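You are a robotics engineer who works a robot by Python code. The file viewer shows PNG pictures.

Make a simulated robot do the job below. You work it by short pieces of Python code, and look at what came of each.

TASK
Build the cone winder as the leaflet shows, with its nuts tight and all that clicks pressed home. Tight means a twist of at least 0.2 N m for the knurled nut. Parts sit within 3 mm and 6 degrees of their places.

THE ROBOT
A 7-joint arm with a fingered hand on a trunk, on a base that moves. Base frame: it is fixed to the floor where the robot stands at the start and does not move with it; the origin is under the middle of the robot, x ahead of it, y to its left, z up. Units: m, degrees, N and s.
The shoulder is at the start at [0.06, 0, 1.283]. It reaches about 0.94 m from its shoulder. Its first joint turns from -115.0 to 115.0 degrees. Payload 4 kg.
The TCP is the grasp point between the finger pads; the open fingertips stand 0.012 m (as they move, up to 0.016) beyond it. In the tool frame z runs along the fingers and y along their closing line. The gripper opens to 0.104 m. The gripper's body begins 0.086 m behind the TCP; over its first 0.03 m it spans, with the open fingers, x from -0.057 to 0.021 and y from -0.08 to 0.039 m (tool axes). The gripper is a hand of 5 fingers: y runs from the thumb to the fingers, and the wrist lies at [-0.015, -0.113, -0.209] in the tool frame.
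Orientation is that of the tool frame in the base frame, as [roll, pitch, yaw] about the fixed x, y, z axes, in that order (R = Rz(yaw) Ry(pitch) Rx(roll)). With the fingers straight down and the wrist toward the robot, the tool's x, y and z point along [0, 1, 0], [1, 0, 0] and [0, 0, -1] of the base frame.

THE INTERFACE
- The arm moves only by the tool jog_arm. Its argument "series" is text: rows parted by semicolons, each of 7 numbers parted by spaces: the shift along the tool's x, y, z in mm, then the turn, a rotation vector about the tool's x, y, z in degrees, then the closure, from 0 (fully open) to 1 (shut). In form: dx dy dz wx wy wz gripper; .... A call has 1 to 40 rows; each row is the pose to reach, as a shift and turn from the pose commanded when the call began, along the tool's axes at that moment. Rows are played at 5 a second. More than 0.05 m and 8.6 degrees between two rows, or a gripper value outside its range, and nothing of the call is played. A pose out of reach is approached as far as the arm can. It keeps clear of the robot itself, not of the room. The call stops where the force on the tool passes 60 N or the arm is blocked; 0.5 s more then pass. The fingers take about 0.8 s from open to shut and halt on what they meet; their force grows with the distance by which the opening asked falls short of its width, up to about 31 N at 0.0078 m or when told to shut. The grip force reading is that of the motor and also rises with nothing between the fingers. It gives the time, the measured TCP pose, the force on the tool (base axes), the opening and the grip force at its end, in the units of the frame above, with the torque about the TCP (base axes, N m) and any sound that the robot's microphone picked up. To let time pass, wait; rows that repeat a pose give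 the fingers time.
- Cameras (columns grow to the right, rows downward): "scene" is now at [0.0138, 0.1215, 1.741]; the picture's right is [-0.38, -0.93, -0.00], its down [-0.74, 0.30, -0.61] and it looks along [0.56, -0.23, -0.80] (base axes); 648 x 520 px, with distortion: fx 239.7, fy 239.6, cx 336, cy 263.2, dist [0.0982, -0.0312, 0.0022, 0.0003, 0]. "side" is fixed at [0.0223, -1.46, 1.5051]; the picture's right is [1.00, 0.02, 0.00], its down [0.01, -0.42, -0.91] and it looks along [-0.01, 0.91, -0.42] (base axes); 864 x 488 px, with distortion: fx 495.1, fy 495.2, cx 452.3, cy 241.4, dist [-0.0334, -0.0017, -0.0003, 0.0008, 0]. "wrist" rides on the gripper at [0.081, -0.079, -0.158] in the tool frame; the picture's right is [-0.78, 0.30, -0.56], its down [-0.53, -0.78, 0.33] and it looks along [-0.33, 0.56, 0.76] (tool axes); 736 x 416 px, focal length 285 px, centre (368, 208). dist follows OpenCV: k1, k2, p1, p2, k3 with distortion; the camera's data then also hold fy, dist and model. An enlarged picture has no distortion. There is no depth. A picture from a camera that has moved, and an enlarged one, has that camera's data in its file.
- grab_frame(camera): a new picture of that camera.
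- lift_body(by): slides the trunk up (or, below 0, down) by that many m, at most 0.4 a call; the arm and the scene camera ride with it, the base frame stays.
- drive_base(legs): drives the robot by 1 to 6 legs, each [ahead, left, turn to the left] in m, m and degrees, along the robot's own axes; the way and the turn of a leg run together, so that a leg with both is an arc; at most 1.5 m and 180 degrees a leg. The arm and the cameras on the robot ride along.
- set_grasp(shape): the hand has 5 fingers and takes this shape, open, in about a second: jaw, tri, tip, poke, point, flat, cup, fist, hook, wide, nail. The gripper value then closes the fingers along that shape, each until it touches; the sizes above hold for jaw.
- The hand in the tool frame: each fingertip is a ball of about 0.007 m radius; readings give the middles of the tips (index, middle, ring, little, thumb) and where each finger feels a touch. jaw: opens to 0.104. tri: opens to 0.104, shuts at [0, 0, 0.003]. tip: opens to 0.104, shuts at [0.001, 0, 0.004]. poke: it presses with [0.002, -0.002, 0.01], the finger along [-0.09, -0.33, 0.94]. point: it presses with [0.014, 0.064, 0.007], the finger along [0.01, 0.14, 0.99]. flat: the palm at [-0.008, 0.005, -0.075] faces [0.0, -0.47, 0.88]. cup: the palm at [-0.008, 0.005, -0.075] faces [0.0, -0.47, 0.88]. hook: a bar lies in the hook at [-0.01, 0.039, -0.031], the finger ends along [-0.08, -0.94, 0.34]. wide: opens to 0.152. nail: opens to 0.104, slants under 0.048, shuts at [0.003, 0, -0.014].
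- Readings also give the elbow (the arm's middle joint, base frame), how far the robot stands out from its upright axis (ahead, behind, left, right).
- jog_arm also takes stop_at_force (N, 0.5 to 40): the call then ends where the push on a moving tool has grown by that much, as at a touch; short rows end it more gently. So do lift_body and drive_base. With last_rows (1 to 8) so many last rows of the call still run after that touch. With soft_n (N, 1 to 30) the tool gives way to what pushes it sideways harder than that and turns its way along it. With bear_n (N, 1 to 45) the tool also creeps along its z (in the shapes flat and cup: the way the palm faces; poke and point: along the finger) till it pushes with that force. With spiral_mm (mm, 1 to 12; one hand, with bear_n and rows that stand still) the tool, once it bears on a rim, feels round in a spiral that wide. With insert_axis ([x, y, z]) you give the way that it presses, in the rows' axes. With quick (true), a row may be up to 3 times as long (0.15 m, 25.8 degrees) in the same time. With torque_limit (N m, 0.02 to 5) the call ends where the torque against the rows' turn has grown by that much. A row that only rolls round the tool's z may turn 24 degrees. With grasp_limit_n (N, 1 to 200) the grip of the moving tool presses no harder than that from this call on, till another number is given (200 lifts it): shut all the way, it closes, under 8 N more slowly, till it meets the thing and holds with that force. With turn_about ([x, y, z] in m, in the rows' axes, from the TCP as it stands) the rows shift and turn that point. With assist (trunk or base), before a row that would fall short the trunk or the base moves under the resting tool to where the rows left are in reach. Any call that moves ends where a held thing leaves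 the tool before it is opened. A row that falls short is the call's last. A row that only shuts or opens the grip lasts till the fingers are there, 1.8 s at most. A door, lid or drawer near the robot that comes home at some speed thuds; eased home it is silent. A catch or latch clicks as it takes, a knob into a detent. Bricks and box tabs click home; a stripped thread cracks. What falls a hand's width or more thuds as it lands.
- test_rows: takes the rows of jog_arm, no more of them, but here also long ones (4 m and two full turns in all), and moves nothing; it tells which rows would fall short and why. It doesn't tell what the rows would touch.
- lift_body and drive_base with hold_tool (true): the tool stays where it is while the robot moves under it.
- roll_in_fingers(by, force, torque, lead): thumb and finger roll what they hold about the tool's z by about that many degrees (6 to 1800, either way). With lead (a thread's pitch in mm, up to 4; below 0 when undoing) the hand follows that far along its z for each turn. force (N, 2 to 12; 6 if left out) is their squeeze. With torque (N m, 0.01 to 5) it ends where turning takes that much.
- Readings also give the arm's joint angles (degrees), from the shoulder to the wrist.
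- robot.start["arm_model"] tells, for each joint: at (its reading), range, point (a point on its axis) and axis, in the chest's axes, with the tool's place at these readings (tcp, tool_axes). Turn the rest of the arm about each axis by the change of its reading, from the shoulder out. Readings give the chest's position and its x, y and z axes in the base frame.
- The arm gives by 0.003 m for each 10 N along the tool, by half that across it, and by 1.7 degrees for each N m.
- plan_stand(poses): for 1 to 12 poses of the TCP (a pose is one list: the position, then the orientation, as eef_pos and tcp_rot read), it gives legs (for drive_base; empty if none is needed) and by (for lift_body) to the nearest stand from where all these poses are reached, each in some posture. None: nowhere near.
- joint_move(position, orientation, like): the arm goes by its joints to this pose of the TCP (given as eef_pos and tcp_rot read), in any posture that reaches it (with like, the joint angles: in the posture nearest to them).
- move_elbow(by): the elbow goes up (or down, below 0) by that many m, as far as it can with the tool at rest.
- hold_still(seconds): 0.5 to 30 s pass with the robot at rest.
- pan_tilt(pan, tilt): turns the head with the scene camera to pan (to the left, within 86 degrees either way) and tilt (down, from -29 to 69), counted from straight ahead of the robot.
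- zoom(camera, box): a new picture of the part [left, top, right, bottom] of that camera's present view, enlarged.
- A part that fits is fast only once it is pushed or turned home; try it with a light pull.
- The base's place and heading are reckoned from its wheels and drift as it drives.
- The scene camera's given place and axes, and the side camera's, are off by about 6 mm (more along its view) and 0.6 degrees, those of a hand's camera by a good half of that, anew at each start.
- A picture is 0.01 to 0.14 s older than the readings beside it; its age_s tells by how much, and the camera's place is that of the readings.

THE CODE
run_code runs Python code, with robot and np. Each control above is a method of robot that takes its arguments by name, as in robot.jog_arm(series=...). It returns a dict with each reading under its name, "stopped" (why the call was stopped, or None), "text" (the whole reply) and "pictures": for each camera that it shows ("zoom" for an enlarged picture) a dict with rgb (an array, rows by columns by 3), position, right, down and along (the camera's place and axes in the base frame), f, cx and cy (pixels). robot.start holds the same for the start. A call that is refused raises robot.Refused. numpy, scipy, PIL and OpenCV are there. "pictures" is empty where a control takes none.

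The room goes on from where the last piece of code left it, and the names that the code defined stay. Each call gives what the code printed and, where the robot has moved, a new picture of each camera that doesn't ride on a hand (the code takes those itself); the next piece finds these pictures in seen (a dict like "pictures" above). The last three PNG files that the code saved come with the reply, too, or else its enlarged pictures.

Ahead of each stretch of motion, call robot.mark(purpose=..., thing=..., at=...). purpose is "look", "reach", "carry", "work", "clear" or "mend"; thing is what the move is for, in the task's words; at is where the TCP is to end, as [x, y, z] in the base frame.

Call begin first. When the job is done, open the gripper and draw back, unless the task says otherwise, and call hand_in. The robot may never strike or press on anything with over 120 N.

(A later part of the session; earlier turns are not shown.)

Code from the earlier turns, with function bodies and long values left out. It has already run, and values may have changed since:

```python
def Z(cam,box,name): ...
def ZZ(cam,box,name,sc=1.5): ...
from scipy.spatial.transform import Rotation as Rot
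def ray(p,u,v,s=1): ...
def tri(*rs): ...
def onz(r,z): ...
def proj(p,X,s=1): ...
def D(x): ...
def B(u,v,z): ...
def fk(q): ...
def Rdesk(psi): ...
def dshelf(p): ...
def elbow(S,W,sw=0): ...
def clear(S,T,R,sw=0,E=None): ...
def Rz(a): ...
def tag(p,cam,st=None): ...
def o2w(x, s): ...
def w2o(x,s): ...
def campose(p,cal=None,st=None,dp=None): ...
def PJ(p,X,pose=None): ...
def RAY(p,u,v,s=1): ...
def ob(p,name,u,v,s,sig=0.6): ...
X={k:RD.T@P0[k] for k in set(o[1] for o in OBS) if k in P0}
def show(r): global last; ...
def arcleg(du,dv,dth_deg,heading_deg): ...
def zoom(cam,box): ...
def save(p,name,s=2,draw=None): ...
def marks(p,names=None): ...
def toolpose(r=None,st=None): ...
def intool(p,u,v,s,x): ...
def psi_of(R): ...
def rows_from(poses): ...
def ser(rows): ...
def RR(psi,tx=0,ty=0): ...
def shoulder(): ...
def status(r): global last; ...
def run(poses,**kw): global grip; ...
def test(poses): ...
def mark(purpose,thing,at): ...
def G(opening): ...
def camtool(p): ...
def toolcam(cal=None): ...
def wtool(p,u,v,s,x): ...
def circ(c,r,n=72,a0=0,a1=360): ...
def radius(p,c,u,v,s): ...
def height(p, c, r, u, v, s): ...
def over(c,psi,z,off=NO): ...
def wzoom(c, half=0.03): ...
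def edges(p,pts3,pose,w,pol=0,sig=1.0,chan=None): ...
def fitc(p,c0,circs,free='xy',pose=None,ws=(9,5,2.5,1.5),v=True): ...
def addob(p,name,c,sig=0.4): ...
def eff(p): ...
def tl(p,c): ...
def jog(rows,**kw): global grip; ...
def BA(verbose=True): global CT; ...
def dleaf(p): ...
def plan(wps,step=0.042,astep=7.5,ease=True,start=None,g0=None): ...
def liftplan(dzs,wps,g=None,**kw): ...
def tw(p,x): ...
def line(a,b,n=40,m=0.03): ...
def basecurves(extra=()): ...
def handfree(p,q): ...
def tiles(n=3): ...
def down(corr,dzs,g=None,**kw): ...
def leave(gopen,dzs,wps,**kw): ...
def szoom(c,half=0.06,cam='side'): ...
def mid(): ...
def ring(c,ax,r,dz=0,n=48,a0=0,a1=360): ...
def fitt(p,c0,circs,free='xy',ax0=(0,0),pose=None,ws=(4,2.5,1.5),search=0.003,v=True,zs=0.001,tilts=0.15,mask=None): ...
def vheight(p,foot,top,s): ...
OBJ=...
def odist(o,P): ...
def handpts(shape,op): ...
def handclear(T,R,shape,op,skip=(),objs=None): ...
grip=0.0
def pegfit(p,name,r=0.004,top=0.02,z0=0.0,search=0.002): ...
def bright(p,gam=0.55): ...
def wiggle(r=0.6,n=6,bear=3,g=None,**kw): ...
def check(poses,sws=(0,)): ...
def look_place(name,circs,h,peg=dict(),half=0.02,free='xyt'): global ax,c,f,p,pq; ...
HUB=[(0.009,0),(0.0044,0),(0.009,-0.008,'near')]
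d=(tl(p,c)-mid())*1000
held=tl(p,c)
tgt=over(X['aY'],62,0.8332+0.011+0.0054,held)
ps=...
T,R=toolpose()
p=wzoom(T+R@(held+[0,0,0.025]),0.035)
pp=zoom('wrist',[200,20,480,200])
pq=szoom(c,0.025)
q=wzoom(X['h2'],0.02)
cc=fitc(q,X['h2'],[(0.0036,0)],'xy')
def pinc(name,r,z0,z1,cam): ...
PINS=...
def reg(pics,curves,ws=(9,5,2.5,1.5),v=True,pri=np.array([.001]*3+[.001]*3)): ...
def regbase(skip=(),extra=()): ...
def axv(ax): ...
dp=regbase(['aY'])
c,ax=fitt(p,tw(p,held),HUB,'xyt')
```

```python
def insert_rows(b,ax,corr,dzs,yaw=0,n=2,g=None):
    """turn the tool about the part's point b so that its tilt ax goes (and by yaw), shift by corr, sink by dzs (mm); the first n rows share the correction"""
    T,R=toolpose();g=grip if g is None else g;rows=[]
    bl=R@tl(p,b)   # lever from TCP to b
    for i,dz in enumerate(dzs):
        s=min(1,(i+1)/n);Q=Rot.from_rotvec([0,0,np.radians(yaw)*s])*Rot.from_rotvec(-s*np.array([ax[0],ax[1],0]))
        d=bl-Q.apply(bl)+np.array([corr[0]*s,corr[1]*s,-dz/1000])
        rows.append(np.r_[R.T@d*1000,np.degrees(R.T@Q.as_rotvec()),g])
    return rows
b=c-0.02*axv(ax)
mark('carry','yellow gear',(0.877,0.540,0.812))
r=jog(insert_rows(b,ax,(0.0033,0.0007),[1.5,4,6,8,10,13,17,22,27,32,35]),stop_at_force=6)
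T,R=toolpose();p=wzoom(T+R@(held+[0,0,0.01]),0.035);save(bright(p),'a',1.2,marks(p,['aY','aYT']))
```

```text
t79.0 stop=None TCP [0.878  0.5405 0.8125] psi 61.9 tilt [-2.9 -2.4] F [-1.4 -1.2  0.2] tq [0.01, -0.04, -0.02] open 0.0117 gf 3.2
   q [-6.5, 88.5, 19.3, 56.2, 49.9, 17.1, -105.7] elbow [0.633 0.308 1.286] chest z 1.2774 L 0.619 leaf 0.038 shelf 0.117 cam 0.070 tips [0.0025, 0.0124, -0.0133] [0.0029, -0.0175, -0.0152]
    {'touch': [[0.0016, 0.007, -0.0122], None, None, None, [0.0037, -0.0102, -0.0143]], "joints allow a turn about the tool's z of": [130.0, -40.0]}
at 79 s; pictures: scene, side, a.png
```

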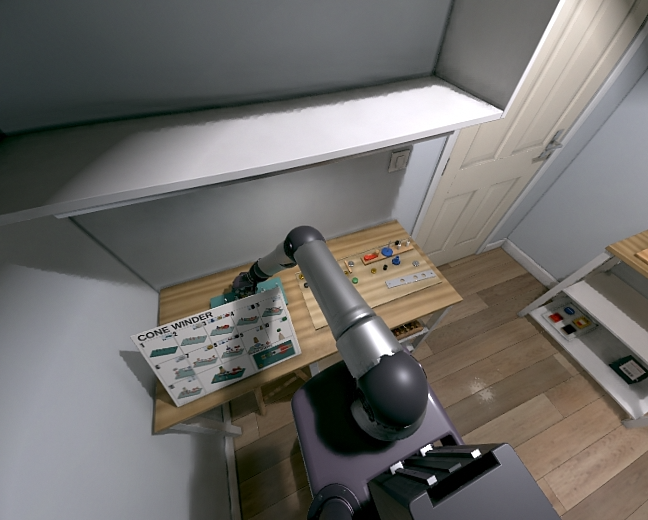

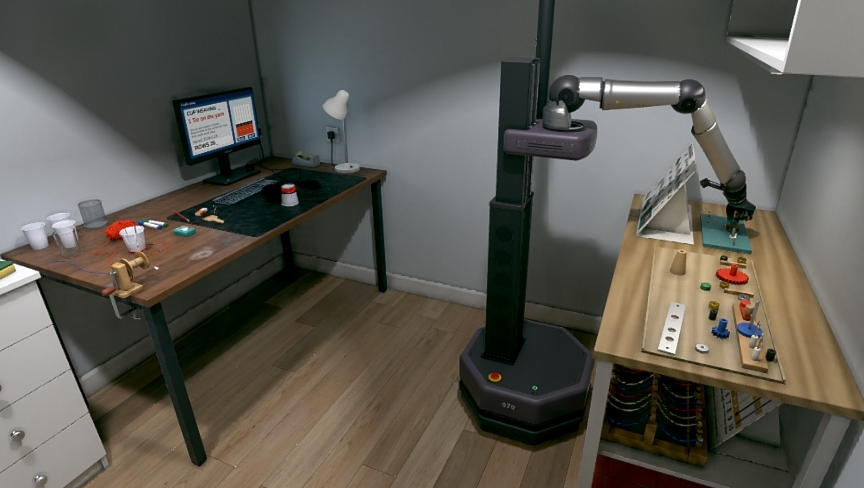

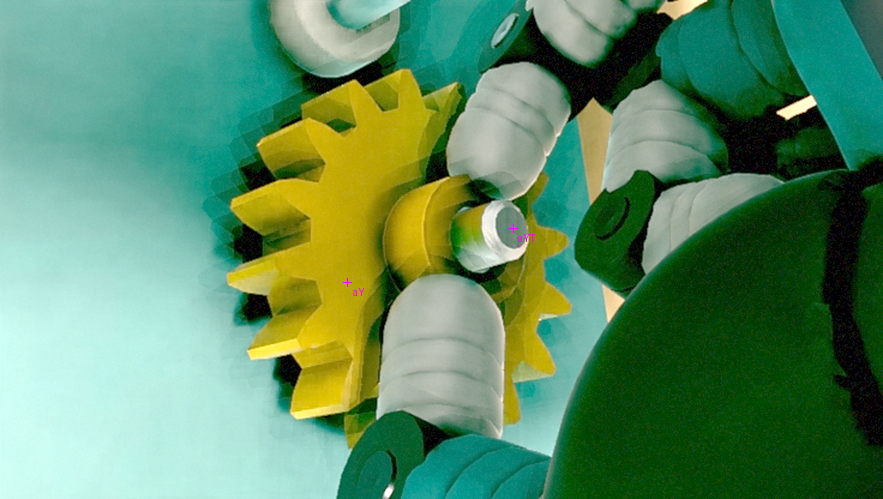

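```python
g=G(0.028);ZR=X['red'][2]
tgt=over(X['red'],58,ZR+0.030,np.zeros(3))
ps=leave(g,[0.012,0.030],[(0.876,0.51,0.857,62,g),(0.872,0.38,0.862,62,g),(0.853,0.21,0.862,59,g),tgt+(g,)]);check(ps,(0,20))
mark('reach','red gear',tgt);run(ps)
status(robot.set_grasp(shape='tip'));grip=0.0
pr_=wzoom(X['red']-[0,0,0.02],0.058);HUBR=[(0.009,0),(0.0044,0),(0.009,-0.029,'near')]
c,ax=fitt(pr_,X['red'],HUBR,'xyr');print(tl(pr_,c));save(pr_,'a',1.5,pr_['draw'])
sy=szoom(X['aY']+[0,0,0.02],0.03);save(sy,'b',1.2)
sy2=szoom(X['aY']+[0,0,0.02],0.03,'scene');save(sy2,'c',1.2)
```

```text
sw 0 rows 14 Lmax 0.619  forearm-leaflet 0.037  shelf 0.077  cam 0.048
sw 20 rows 14 Lmax 0.619  forearm-leaflet 0.038  shelf 0.084  cam 0.048
t82.9 stop=None TCP [0.8518 0.1669 0.8597] psi 58.4 tilt [-0.3 -0.3] F [ 0.1 -0.5  0.4] tq [0.0, 0.02, -0.02] open 0.0286 gf 0.1
   q [27.5, 79.4, 9.8, 64.1, 44.1, 41.4, -119.4] elbow [0.592 0.107 1.347] chest z 1.2819 L 0.595 leaf 0.273 shelf 0.111 cam 0.260 tips [0.002, 0.022, -0.0129] [0.0022, -0.0217, -0.0153]
    {"joints allow a turn about the tool's z of": [220.0, -60.0]}
t83.8 stop=None TCP [0.8519 0.167  0.8599] psi 58.4 tilt [-0.3 -0.3] F [-0.1 -0.   0.5] tq [-0.02, 0.01, 0.01] open 0.1006 gf 0.1
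   q [27.4, 79.4, 9.8, 64.1, 44.1, 41.3, -119.3] elbow [0.592 0.107 1.347] chest z 1.2819 L 0.595 leaf 0.273 shelf 0.111 cam 0.260 tips [0.0001, 0.0574, 0.0034] [0.0012, -0.0587, 0.0018]
fit [0.8492 0.1675 0.8284] tilt [0. 0.] r [0.0085 0.0044 0.0091] n 116 inl 110 moved [-0.39 -0.56  0.  ]
[0.0028 0.0011 0.0312]
at 84 s; pictures: scene, side, a.png, b.png, c.png
```

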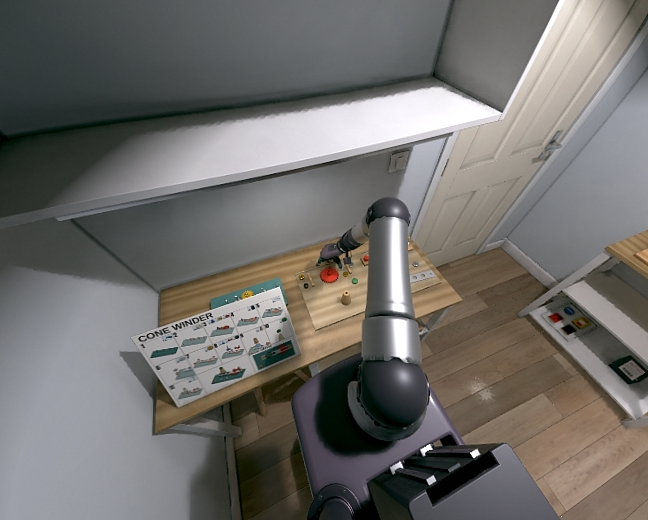

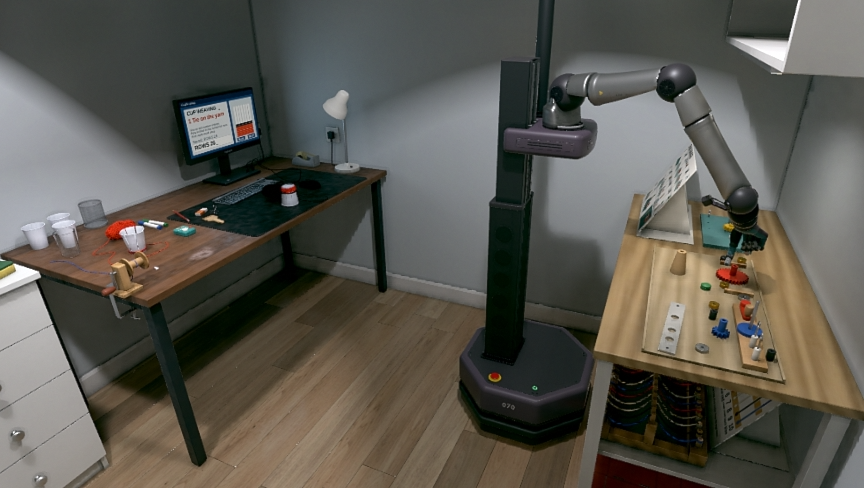

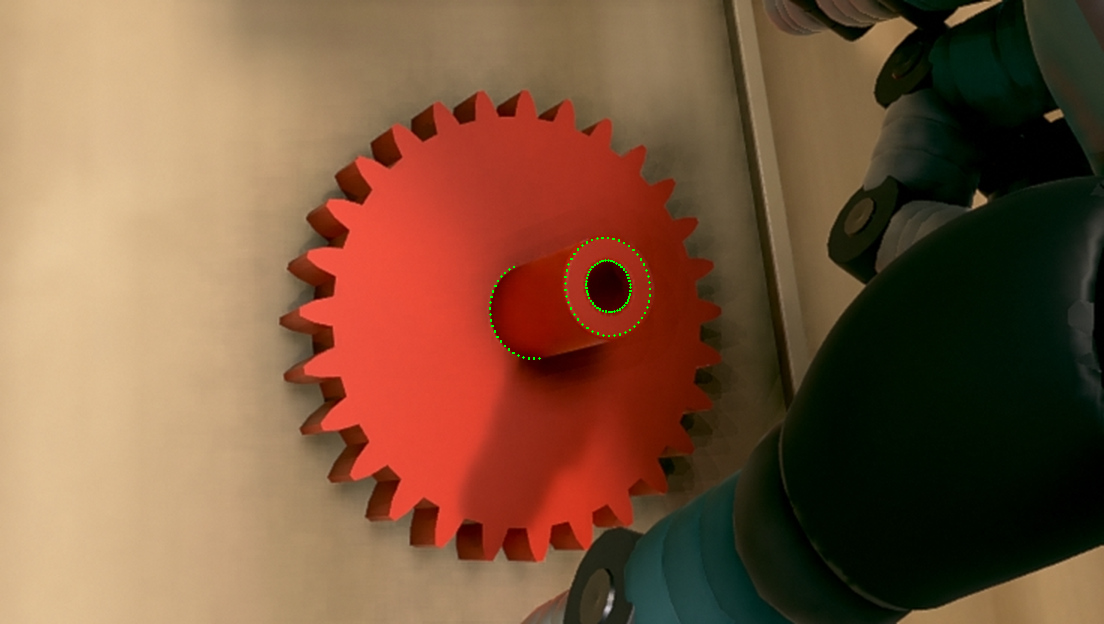

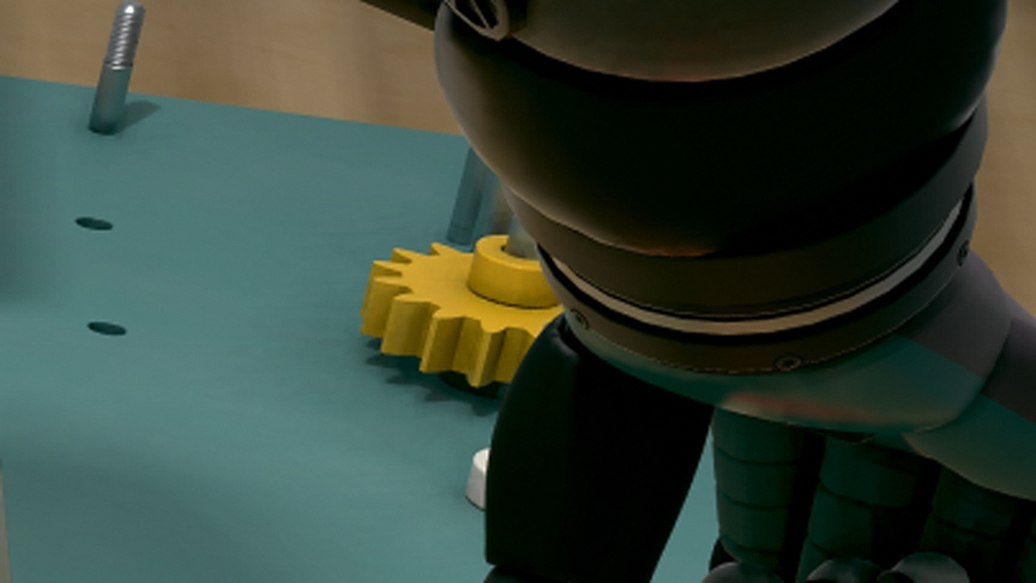

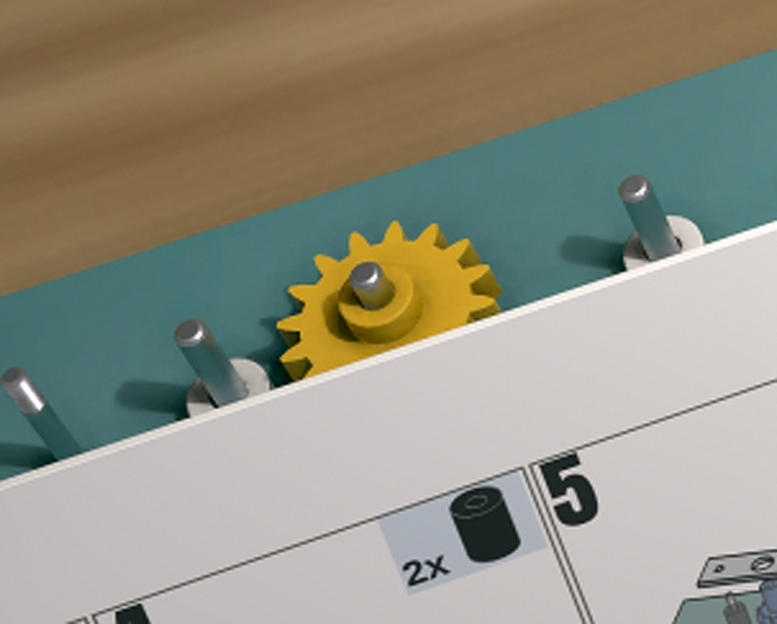

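```python
PROF=np.array([[-0.0035,0.0024],[0.0,0.0019],[0.0026,0.0006]])   # (radius-pitch, half width)
def flanks(N,ph,c,ax=(0,0),prof=None):
    prof=PROF if prof is None else prof
    rp=N*0.0015;out=[];Rr=Rot.from_rotvec([ax[0],ax[1],0]).as_matrix()
    dr=np.linspace(prof[0,0]+0.0006,prof[-1,0]-0.0003,5);hw=np.interp(dr,prof[:,0],prof[:,1])
    for k in range(N):
        a=ph+2*np.pi*k/N;e=np.array([np.cos(a),np.sin(a),0]);t=np.array([-e[1],e[0],0])
        for sg in(1,-1): out.append(((rp+dr)[:,None]*e+sg*hw[:,None]*t)@Rr.T+c)
    return np.array(out)
def fitgear(p,N,c0,ax0=(0,0),free='xy',prof=None,ws=(3,2,1.5),v=True,sel=None):
    pose=campose(p);c=np.array(c0,float);ax=np.array(ax0,float)
    if 'gx' not in p:
        I=gaussian_filter(np.sqrt(p['rgb'].astype(float)+8),(1.3,1.3,0));p['gy'],p['gx']=np.gradient(I,axis=(0,1))
    H,W_=p['rgb'].shape[:2];best=(-1,)
    for ph in np.linspace(0,2*np.pi/N,48,endpoint=False):
        q=PJ(p,flanks(N,ph,c,ax,prof),pose);t=np.gradient(q,axis=1);t/=np.linalg.norm(t,axis=2)[...,None];n=np.stack([t[...,1],-t[...,0]],-1).reshape(-1,2);q=q.reshape(-1,2)
        q0=PJ(p,c,pose)
        for dx in (np.arange(-.0015,.00151,.0003) if 'x' in free else [0]):
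            for dy in (np.arange(-.0015,.00151,.0003) if 'x' in free else [0]):
                s=q+PJ(p,c+[dx,dy,0],pose)-q0;i=np.clip(s[:,1].astype(int),0,H-1);j=np.clip(s[:,0].astype(int),0,W_-1)
                sc=np.minimum(np.linalg.norm(p['gx'][i,j]*n[:,:1]+p['gy'][i,j]*n[:,1:],axis=1),0.7).sum()
                if sc>best[0]: best=(sc,ph,dx,dy)
    ph=best[1];c[:2]+=best[2:];pf=(PROF if prof is None else prof).copy();cz=c[2]
    def un(x): return ph+x[0],c+np.r_[x[1:3]*('x' in free),x[3]*('z' in free)],ax+x[4:6]*('t' in free),pf+np.c_[np.zeros(3),x[6:9]]*('p' in free)
    for w_ in ws:
        F=flanks(N,ph,c,ax,pf);E=[edges(p,f_,pose,w_) for f_ in F]
        Q=np.array([e[0] for e in E]);Nn=np.array([e[1] for e in E]);ok=np.array([e[2]&(e[3]>0.2) for e in E])
        def res(x): return np.r_[np.sum((PJ(p,flanks(N,*un(x)),pose)-Q)*Nn,-1)[ok],x[1:3]/0.003,(c[2]+x[3]-cz)/0.001,x[4:6]/0.2,x[6:]/0.002]
        s=least_squares(res,np.zeros(9),x_scale=[.005,1e-4,1e-4,1e-4,.01,.01,1e-4,1e-4,1e-4],loss='cauchy',f_scale=0.5);ph,c,ax,pf=un(s.x)
    if v: print('gear',N,'phase %.2f'%np.degrees(ph%(2*np.pi/N)),c,'tilt',np.round(np.degrees(ax),1),'n',ok.sum(),'inl',int((np.abs(s.fun[:-8])<0.8).sum()),pf[:,1]*1000)
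    p['draw']=p.get('draw',[])+[(PJ(p,flanks(N,ph,c,ax,pf).reshape(-1,3),pose),(0,255,0))]
    return np.degrees(ph%(2*np.pi/N)),c,ax
pr_['draw']=[];phR,cg,_=fitgear(pr_,28,c-[0,0,0.029],free='xyp');save(pr_,'a',2,pr_['draw'])
ZG=0.7947+0.007+0.012
phY,cy_,_=fitgear(sy2,16,X['aY']*[1,1,0]+[0,0,ZG],free='xy');save(sy2,'c',1.5,sy2['draw'])
phY2,cy_,_=fitgear(sy,16,X['aY']*[1,1,0]+[0,0,ZG],free='xy');save(sy,'b',1.2,sy['draw'])
```

```text
gear 28 phase 8.15 [0.8488 0.1674 0.7994] tilt [0. 0.] n 277 inl 268 [2.6151 1.8125 0.3446]
gear 16 phase 7.26 [0.8748 0.5391 0.8137] tilt [0. 0.] n 109 inl 107 [2.4 1.9 0.6]
gear 16 phase 6.45 [0.8746 0.5409 0.8137] tilt [0. 0.] n 105 inl 89 [2.4 1.9 0.6]
at 84 s; pictures: a.png, c.png, b.png
```

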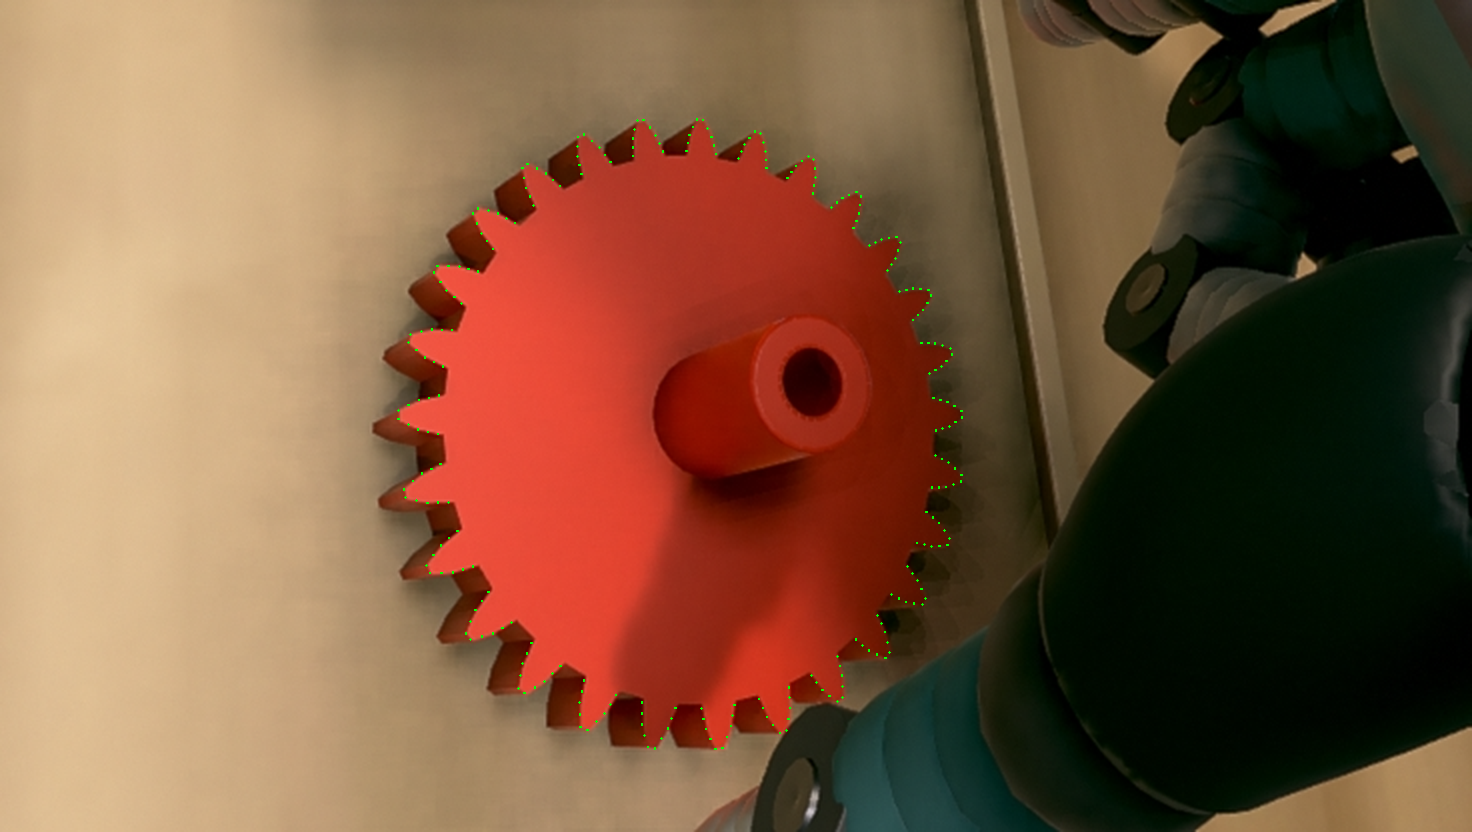

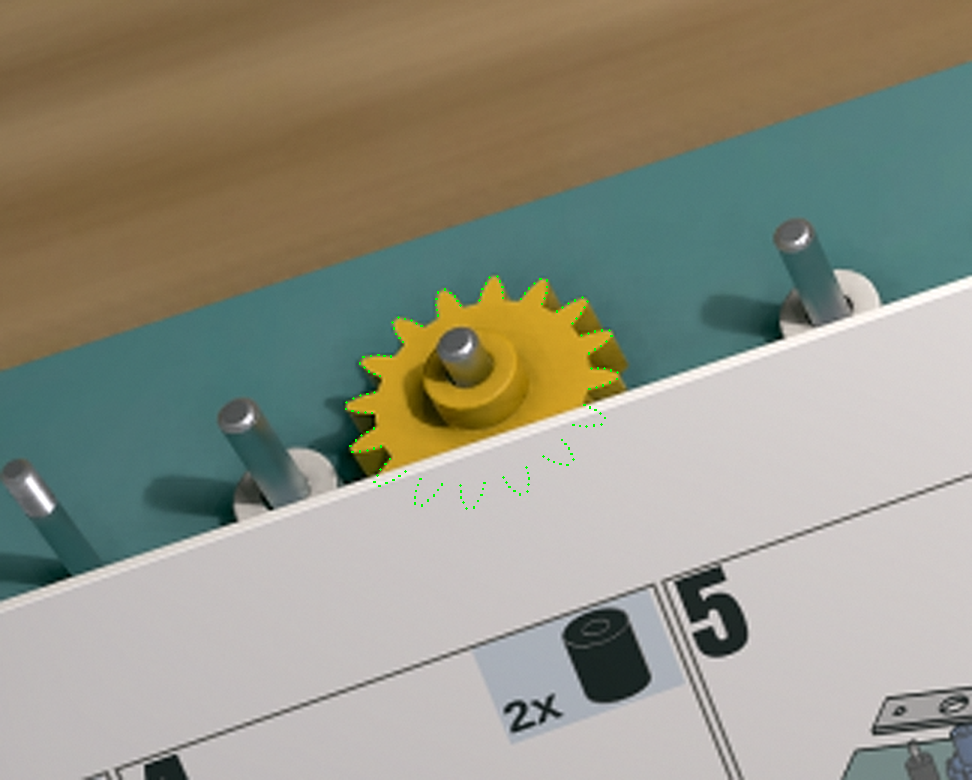

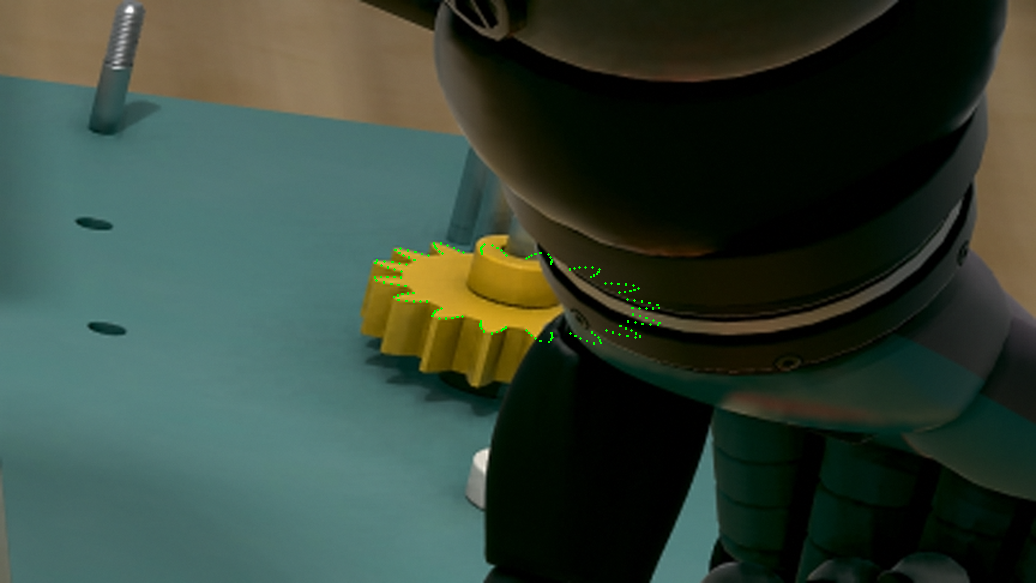

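```python
PROF=np.array([[-0.0035,0.0026],[0.0,0.0018],[0.0026,0.0004]])
HUBR=[(0.0085,0),(0.0044,0),(0.009,-0.029,'near')]
TO=np.array([0.0004,-0.0003,0]);h0=tl(pr_,c);d=(h0-TO)*1000;g=G(0.03)
T,R=toolpose();fix=np.degrees(Rot.from_matrix(R.T@Rdesk(58.4)).as_rotvec())
mark('reach','red gear',(c[0],c[1],0.821))
jog([np.r_[d[0],d[1],z,fix,g] for z in (5,13,24,33,38)])
p=wzoom(X['red'],0.03);c,ax=fitt(p,X['red'],HUBR[:2],'xy');print(tl(p,c),mid())
d=(tl(p,c)-TO)*1000
if np.hypot(*d[:2])>1.5: jog([[d[0],d[1],0,0,0,0,grip]])
jog([[0,0,0,0,0,0,1]],grasp_limit_n=12)
p=wzoom(X['red']-[0,0,0.02],0.055);c,ax=fitt(p,X['red'],HUBR,'xyt');held=tl(p,c);print(held,eff(p)[0])
phR,cg,ax=fitgear(p,28,c-[0,0,0.029],free='xyt');save(bright(p),'a',1.5,p['draw'])
```

```text
t85.4 stop=None TCP [0.8503 0.1686 0.8203] psi 58.4 tilt [0.5 0.3] F [-0.7  0.3  0.3] tq [-0.01, -0.03, 0.01] open 0.0298 gf 0.1
   q [26.8, 85.1, 9.8, 59.2, 43.4, 40.8, -119.2] elbow [0.595 0.112 1.311] chest z 1.2819 L 0.610 leaf 0.280 shelf 0.130 cam 0.260 tips [0.0001, 0.0209, 0.0039] [-0.0002, -0.022, 0.0041]
    {"joints allow a turn about the tool's z of": [90.0, -50.0]}
fit [0.8495 0.168  0.8284] tilt [0. 0.] r [0.0085 0.0044] n 82 inl 66 moved [-0.11 -0.05  0.  ]
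[ 0.001  -0.0004 -0.008 ] [-0.0001 -0.0006  0.004 ]
t87.1 stop=None TCP [0.8502 0.1685 0.8201] psi 58.3 tilt [0.5 0.3] F [-0.8 -0.2  0.3] tq [0.01, -0.04, -0.03] open 0.0086 gf 12.2
   q [26.8, 85.1, 9.8, 59.3, 43.4, 40.8, -119.2] elbow [0.595 0.112 1.311] chest z 1.2818 L 0.610 leaf 0.280 shelf 0.130 cam 0.260 tips [0.0013, 0.0111, 0.004] [-0.0002, -0.0151, 0.003]
    {'mean force': [0.09, -0.01, 0.22], 'touch': [[0.0006, 0.007, 0.0044], None, None, None, [0.0003, -0.0103, 0.0034]], "joints allow a turn about the tool's z of": [90.0, -50.0]}
fit [0.8485 0.1672 0.8284] tilt [-0.3  0.4] r [0.0085 0.0044 0.009 ] n 109 inl 95 moved [-1.1 -0.8  0. ]
[ 0.0014 -0.0015 -0.0081] [0.8504 0.1678 0.8203]
gear 28 phase 8.16 [0.848  0.1671 0.7994] tilt [-0.1  0.3] n 234 inl 223 [2.6 1.8 0.4]
at 87 s; pictures: scene, side, a.png
```

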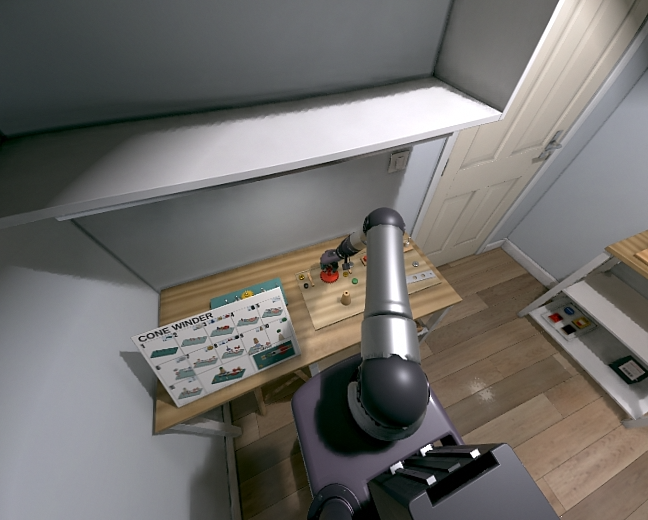

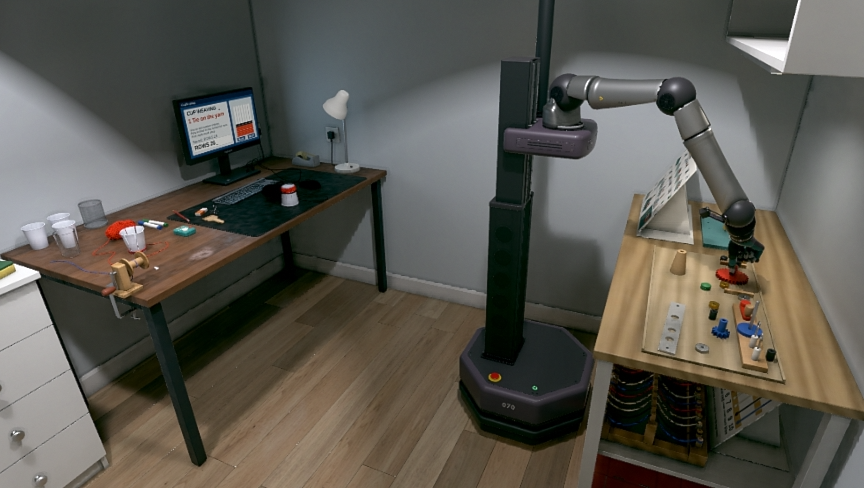

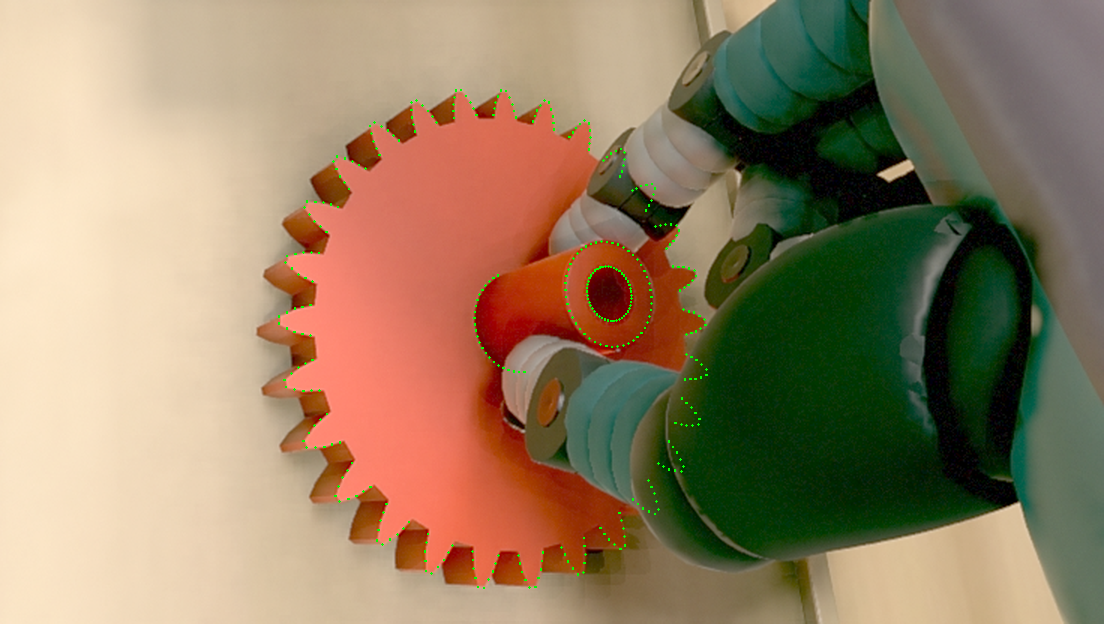

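```python
for k in('redg','redh'): del OBJ[k]
tgt=over(X['aR'],65,0.8332+0.010+0.033,held)
ps=liftplan([0.008,0.018],[(0.855,0.195,0.868,60,1),(0.873,0.33,0.887,65,1),(tgt[0],tgt[1]-0.022,0.884,65,1),tgt+(1,)]);check(ps,(0,20))
mark('carry','red gear',tgt);run(ps)
def look_gear(name,N,hub,hl,skip,half):
    global p,pq,c,cg,ax,ph,phY,b,dp
    T,R=toolpose();dp=regbase(skip)
    p=wzoom(T+R@(held+[0,0,0.025]),half);p['dp']=dp
    c,ax=fitt(p,tw(p,held),hub,'xyt');print('held',tl(p,c))
    ph,cg,ax=fitgear(p,N,c-hl*axv(ax),ax,free='xyt')
    b=cg-0.012*axv(ax);print('bottom err mm',(b-X[name+'T'])*1000,'axis from hub',np.degrees((c-cg)[:2]/hl))
    save(bright(p),'a',1.5,p['draw'])
    pq=szoom(cg,0.025);rt=N*0.0015+0.0026
    save(bright(pq),'b',1.2,[(PJ(pq,ring(cg,ax,r_,dz)),(0,255,0)) for r_,dz in((0.0085,hl),(rt,0),(rt,-0.012))]+[(PJ(pq,circ(X[name+'T']-[0,0,0.0013],0.004,24)),(255,0,0))])
    py=wzoom(X['aY']+[0,0,0.019],0.032);py['dp']=dp
    phY,cy_,_=fitgear(py,16,X['aY']*[1,1,0]+[0,0,ZG],free='xy');save(bright(py),'c',1.2,py['draw'])
look_gear('aR',28,HUBR,0.029,['aR','aY'],0.055)
```

```text
sw 0 rows 12 Lmax 0.606  forearm-leaflet 0.094  shelf 0.068  cam 0.049
sw 20 rows 12 Lmax 0.606  forearm-leaflet 0.096  shelf 0.074  cam 0.049
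t91.0 stop=None TCP [0.8768 0.4739 0.8776] psi 65.0 tilt [-0.5  0. ] F [ 0.1  0.3 -0.1] tq [0.0, -0.03, -0.02] open 0.0088 gf 11.8
   q [-2.2, 77.6, 13.2, 64.3, 47.1, 27.3, -102.3] elbow [0.626 0.28  1.353] chest z 1.2794 L 0.594 leaf 0.096 shelf 0.079 cam 0.049 tips [0.0013, 0.0111, 0.004] [-0.0002, -0.0151, 0.003]
    {'touch': [[0.0017, 0.0067, 0.0034], None, None, None, [-0.0001, -0.0102, 0.0029]], "joints allow a turn about the tool's z of": [160.0, -50.0]}
reg dp [ 0.08  0.01 -1.02] [-0.038  0.015 -0.125] n 295 inl 294 med 0.25
fit [0.8748 0.4712 0.8854] tilt [-0.9 -0.2] r [0.0085 0.0044 0.009 ] n 112 inl 85 moved [0.13 0.06 0.  ]
held [ 0.0013 -0.0014 -0.0081]
gear 28 phase 1.00 [0.8748 0.4709 0.8564] tilt [-0.1 -0.4] n 234 inl 225 [2.6 1.8 0.4]
bottom err mm [ 1.1394 -1.5524 11.1371] axis from hub [0.1304 0.4902]
gear 16 phase 7.45 [0.8745 0.539  0.8137] tilt [0. 0.] n 117 inl 100 [2.6 1.8 0.4]
at 91 s; pictures: scene, side, a.png, b.png, c.png
```

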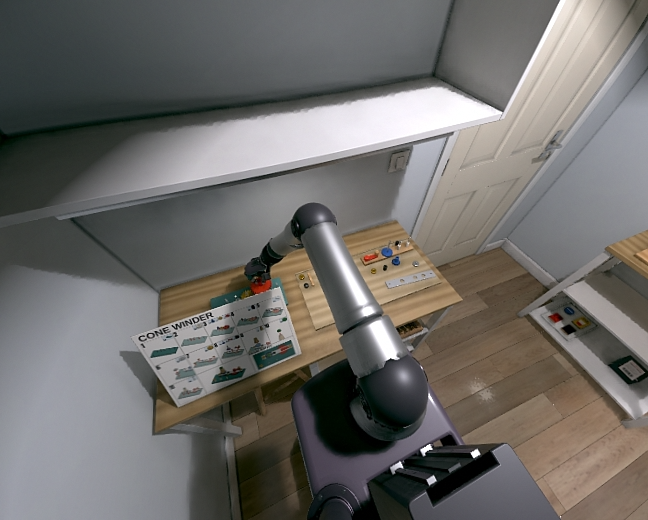

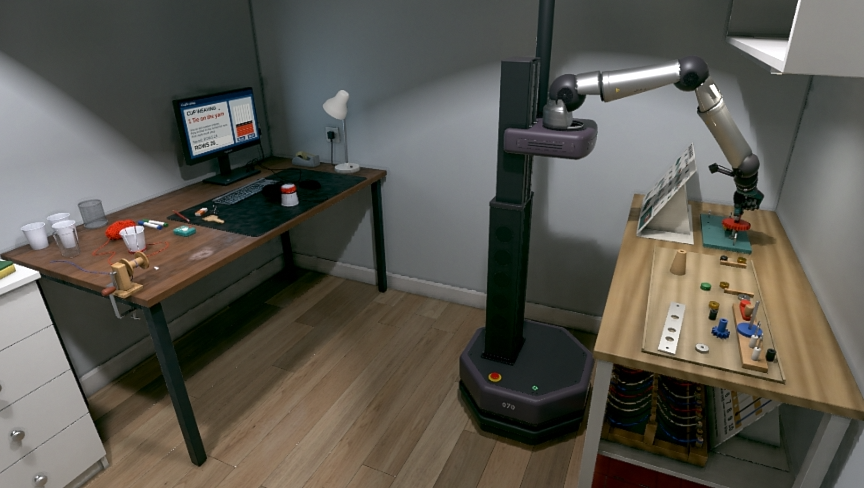

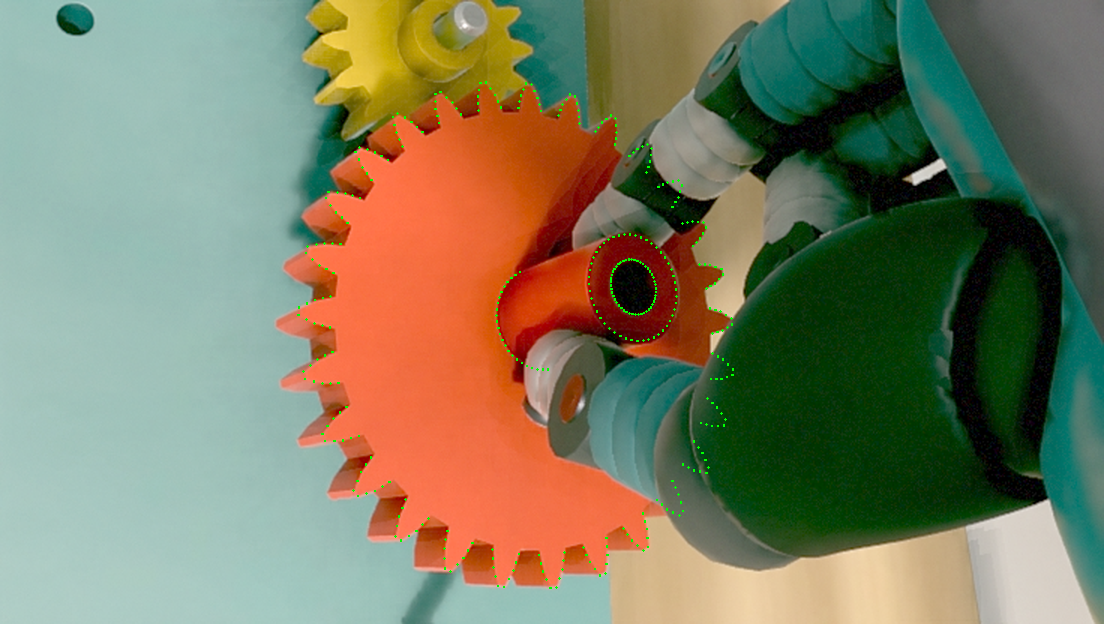

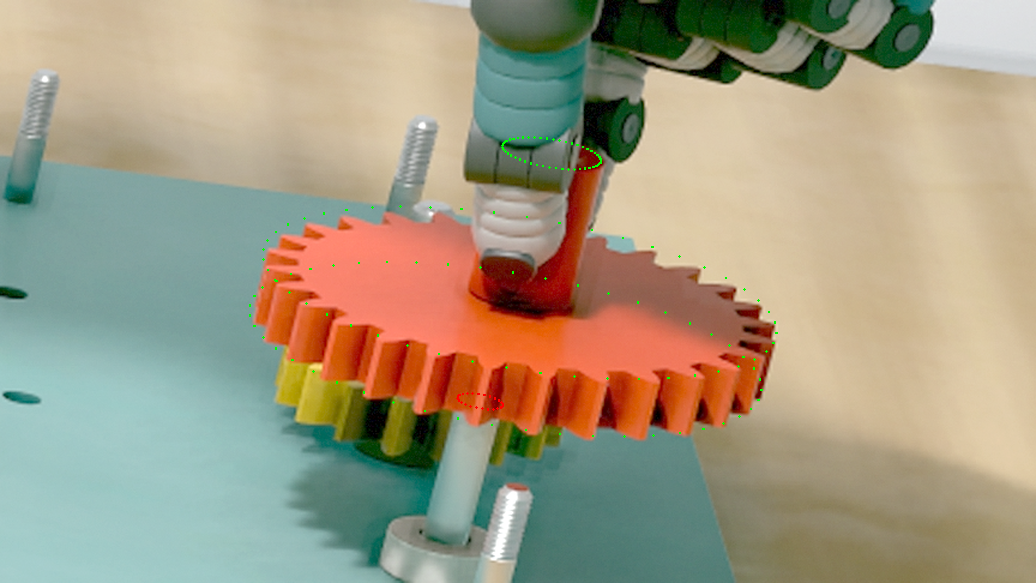

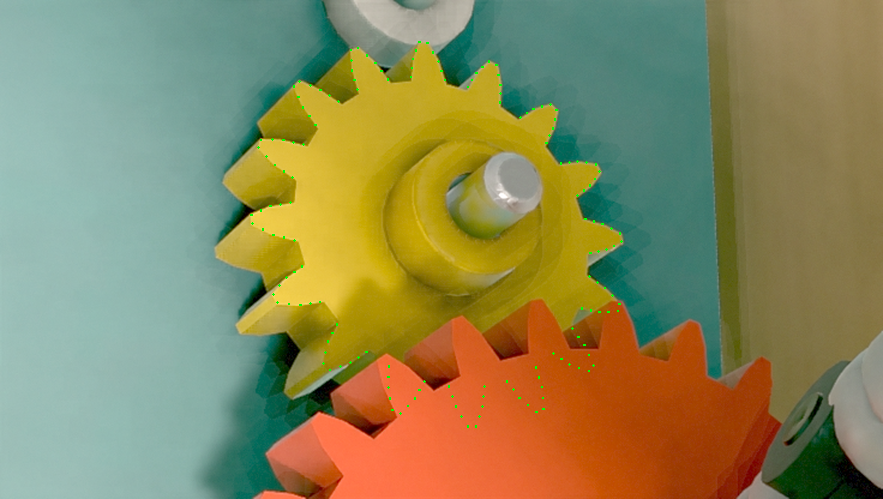

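```python
mark('carry','red gear',(0.876,0.475,0.836))
r=jog(insert_rows(b,ax,(X['aRT']-b)[:2],[3,6,9,11,13,16,20,25,29,31,33,36,39,41],yaw=0.55),stop_at_force=7)
T,R=toolpose();p=wzoom(T+R@(held+[0,0.02,0.02]),0.055);save(bright(p),'a',1.2)
pq=szoom(X['aR']+[0,0,0.02],0.025);save(bright(pq),'b',1)
```

```text
t94.2 stop=None TCP [0.876  0.4741 0.8368] psi 65.5 tilt [-0.3  0.1] F [ 1.  -1.6 -1. ] tq [-0.06, 0.04, -0.01] open 0.0093 gf 12.3
   q [-2.1, 83.7, 14.2, 59.7, 46.3, 26.6, -104.1] elbow [0.635 0.279 1.319] chest z 1.2794 L 0.609 leaf 0.078 shelf 0.093 cam 0.062 tips [0.0022, 0.0123, 0.005] [0.0008, -0.0139, 0.0036]
    {'touch': [[0.0012, 0.0077, 0.004], None, None, None, [0.001, -0.0092, 0.0031]], "joints allow a turn about the tool's z of": [150.0, -50.0]}
at 94 s; pictures: scene, side, a.png, b.png
```

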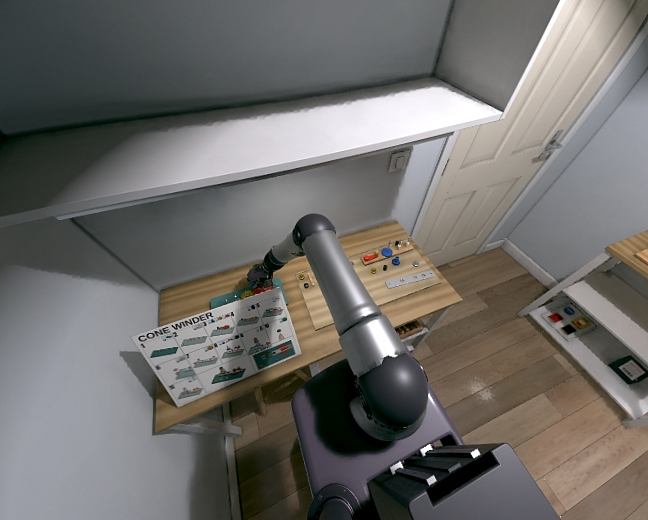

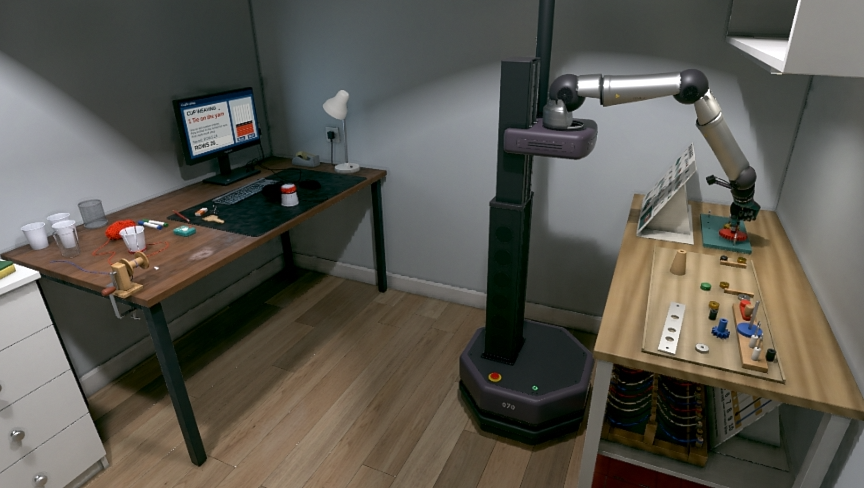

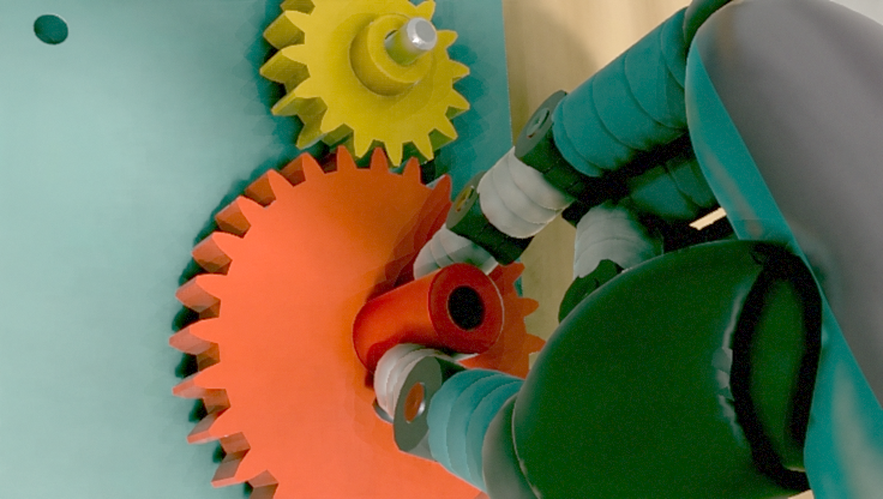

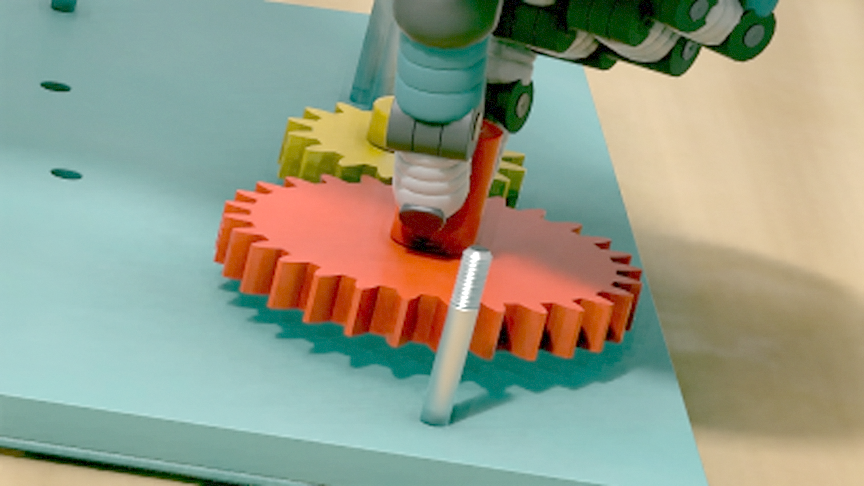

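```python
sb_=szoom(X['blue']-[0,0,0.02],0.03,'scene');phB,cb,_=fitgear(sb_,12,X['blue']-[0,0,0.029],free='xy');save(sb_,'a',1.2,sb_['draw'])
print(X['blue'])
# yellow teeth on the blue side: line of centres at +89.6 deg
def mesh_phase(phY,N,side):
    # side +1: neighbour lies toward +v
    aY=89.6 if side>0 else -90.4;aN=aY+180
    s=np.radians(phY-aY)*24      # arc of a yellow tooth, counter-clockwise on yellow
    return (aN-np.degrees((s+np.pi*1.5)/(N*1.5)))%(360/N)
print(mesh_phase(7.45,28,-1),mesh_phase(7.45,12,1))
for psi in(-20,-10,0,10,20,30,40):
    t=over(X['blue'],psi,0.8203,TO)[:3];print(psi,handclear(t,Rdesk(psi),'tip',0.03,['blueg','blueh']),np.round(clear(shoulder(),np.array(t),Rdesk(psi))[0],3))
```

```text
gear 12 phase 5.54 [ 0.795  -0.163   0.7994] tilt [0. 0.] n 104 inl 99 [2.6 1.8 0.4]
[ 0.7959 -0.1633  0.8284]
1.5428571428571303 4.133333333333326
-20 [(np.float64(14.4), 'plat', 'index'), (np.float64(16.5), 'rack', 'index'), (np.float64(23.0), 'shaft', 'index')] 0.622
-10 [(np.float64(11.8), 'plat', 'index'), (np.float64(15.6), 'shaft', 'index'), (np.float64(15.8), 'rack', 'index')] 0.633
0 [(np.float64(9.9), 'shaft', 'index'), (np.float64(10.2), 'plat', 'index'), (np.float64(15.7), 'rack', 'index')] 0.648
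10 [(np.float64(7.4), 'shaft', 'index'), (np.float64(9.4), 'plat', 'index'), (np.float64(16.0), 'rack', 'index')] 0.664
20 [(np.float64(9.5), 'shaft', 'index'), (np.float64(9.6), 'plat', 'index'), (np.float64(16.7), 'rack', 'index')] 0.681
30 [(np.float64(10.8), 'plat', 'index'), (np.float64(15.1), 'shaft', 'index'), (np.float64(16.8), 'g1r', 'little')] 0.7
40 [(np.float64(12.9), 'plat', 'index'), (np.float64(17.0), 'g1r', 'little'), (np.float64(17.4), 'shaft', 'ring')] 0.718
at 94 s; pictures: a.png
```

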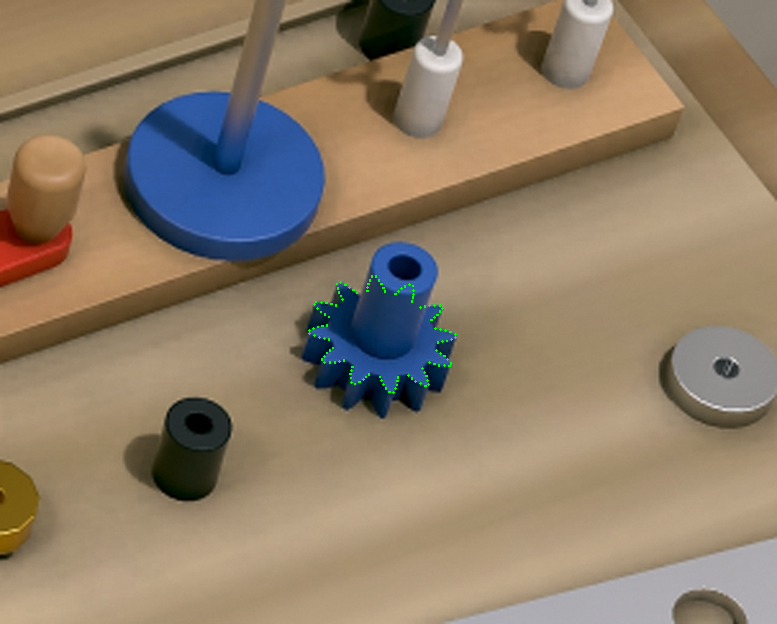

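```python
g=G(0.030);tgt=over(X['blue'],0,0.8284+0.016,TO)
ps=leave(g,[0.012,0.03],[(0.872,0.44,0.876,65,g),(0.858,0.30,0.88,58,g),(0.795,0.03,0.875,22,g),(0.783,-0.13,0.862,2,g),tgt+(g,)]);check(ps,(0,20));test(ps)
print(min(handclear(t,R_,'tip',0.03,['blueg','blueh']) for t,R_,_ in ps))
mark('reach','blue gear',tgt);run(ps)
p=wzoom(X['blue']-[0,0,0.015],0.035);c,ax=fitt(p,X['blue'],HUBR,'xy');print(tl(p,c),mid());save(p,'a',1.2,p['draw'])
pq=szoom(X['aY']+[0,-0.02,0.02],0.03);save(bright(pq),'b',1)
```

```text
sw 0 rows 20 Lmax 0.639  forearm-leaflet 0.074  shelf 0.070  cam 0.047
sw 20 rows 20 Lmax 0.639  forearm-leaflet 0.079  shelf 0.077  cam 0.047
test: every row is in reach
fingertips at the last pose, as now bent (base frame): [[0.69, -0.451, 0.84], [0.674, -0.455, 0.904], [0.666, -0.47, 0.911], [0.66, -0.481, 0.915], [0.666, -0.442, 0.842]]
[(np.float64(9.9), 'shaft', 'index'), (np.float64(28.4), 'plat', 'index'), (np.float64(28.7), 'g1r', 'ring')]
t100.0 stop=None TCP [ 0.7942 -0.163   0.8453] psi 0.0 tilt [0.4 0.2] F [ 0.3 -0.1  0.1] tq [0.0, 0.01, -0.02] open 0.029 gf 0.1
   q [48.8, 85.4, 0.5, 49.9, 57.2, 31.9, -95.4] elbow [0.517 0.005 1.306] chest z 1.2773 L 0.637 leaf 0.464 shelf 0.199 cam 0.473 tips [0.0006, 0.0224, 0.0039] [0.0, -0.0231, 0.0042]
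    {"joints allow a turn about the tool's z of": [130.0, -30.0]}
fit [ 0.794  -0.1625  0.8284] tilt [0. 0.] r [0.0085 0.0044 0.009 ] n 77 inl 51 moved [-1.92  0.74  0.  ]
[0.0008 0.0019 0.0164] [ 0.0003 -0.0003  0.004 ]
at 100 s; pictures: scene, side, a.png, b.png
```

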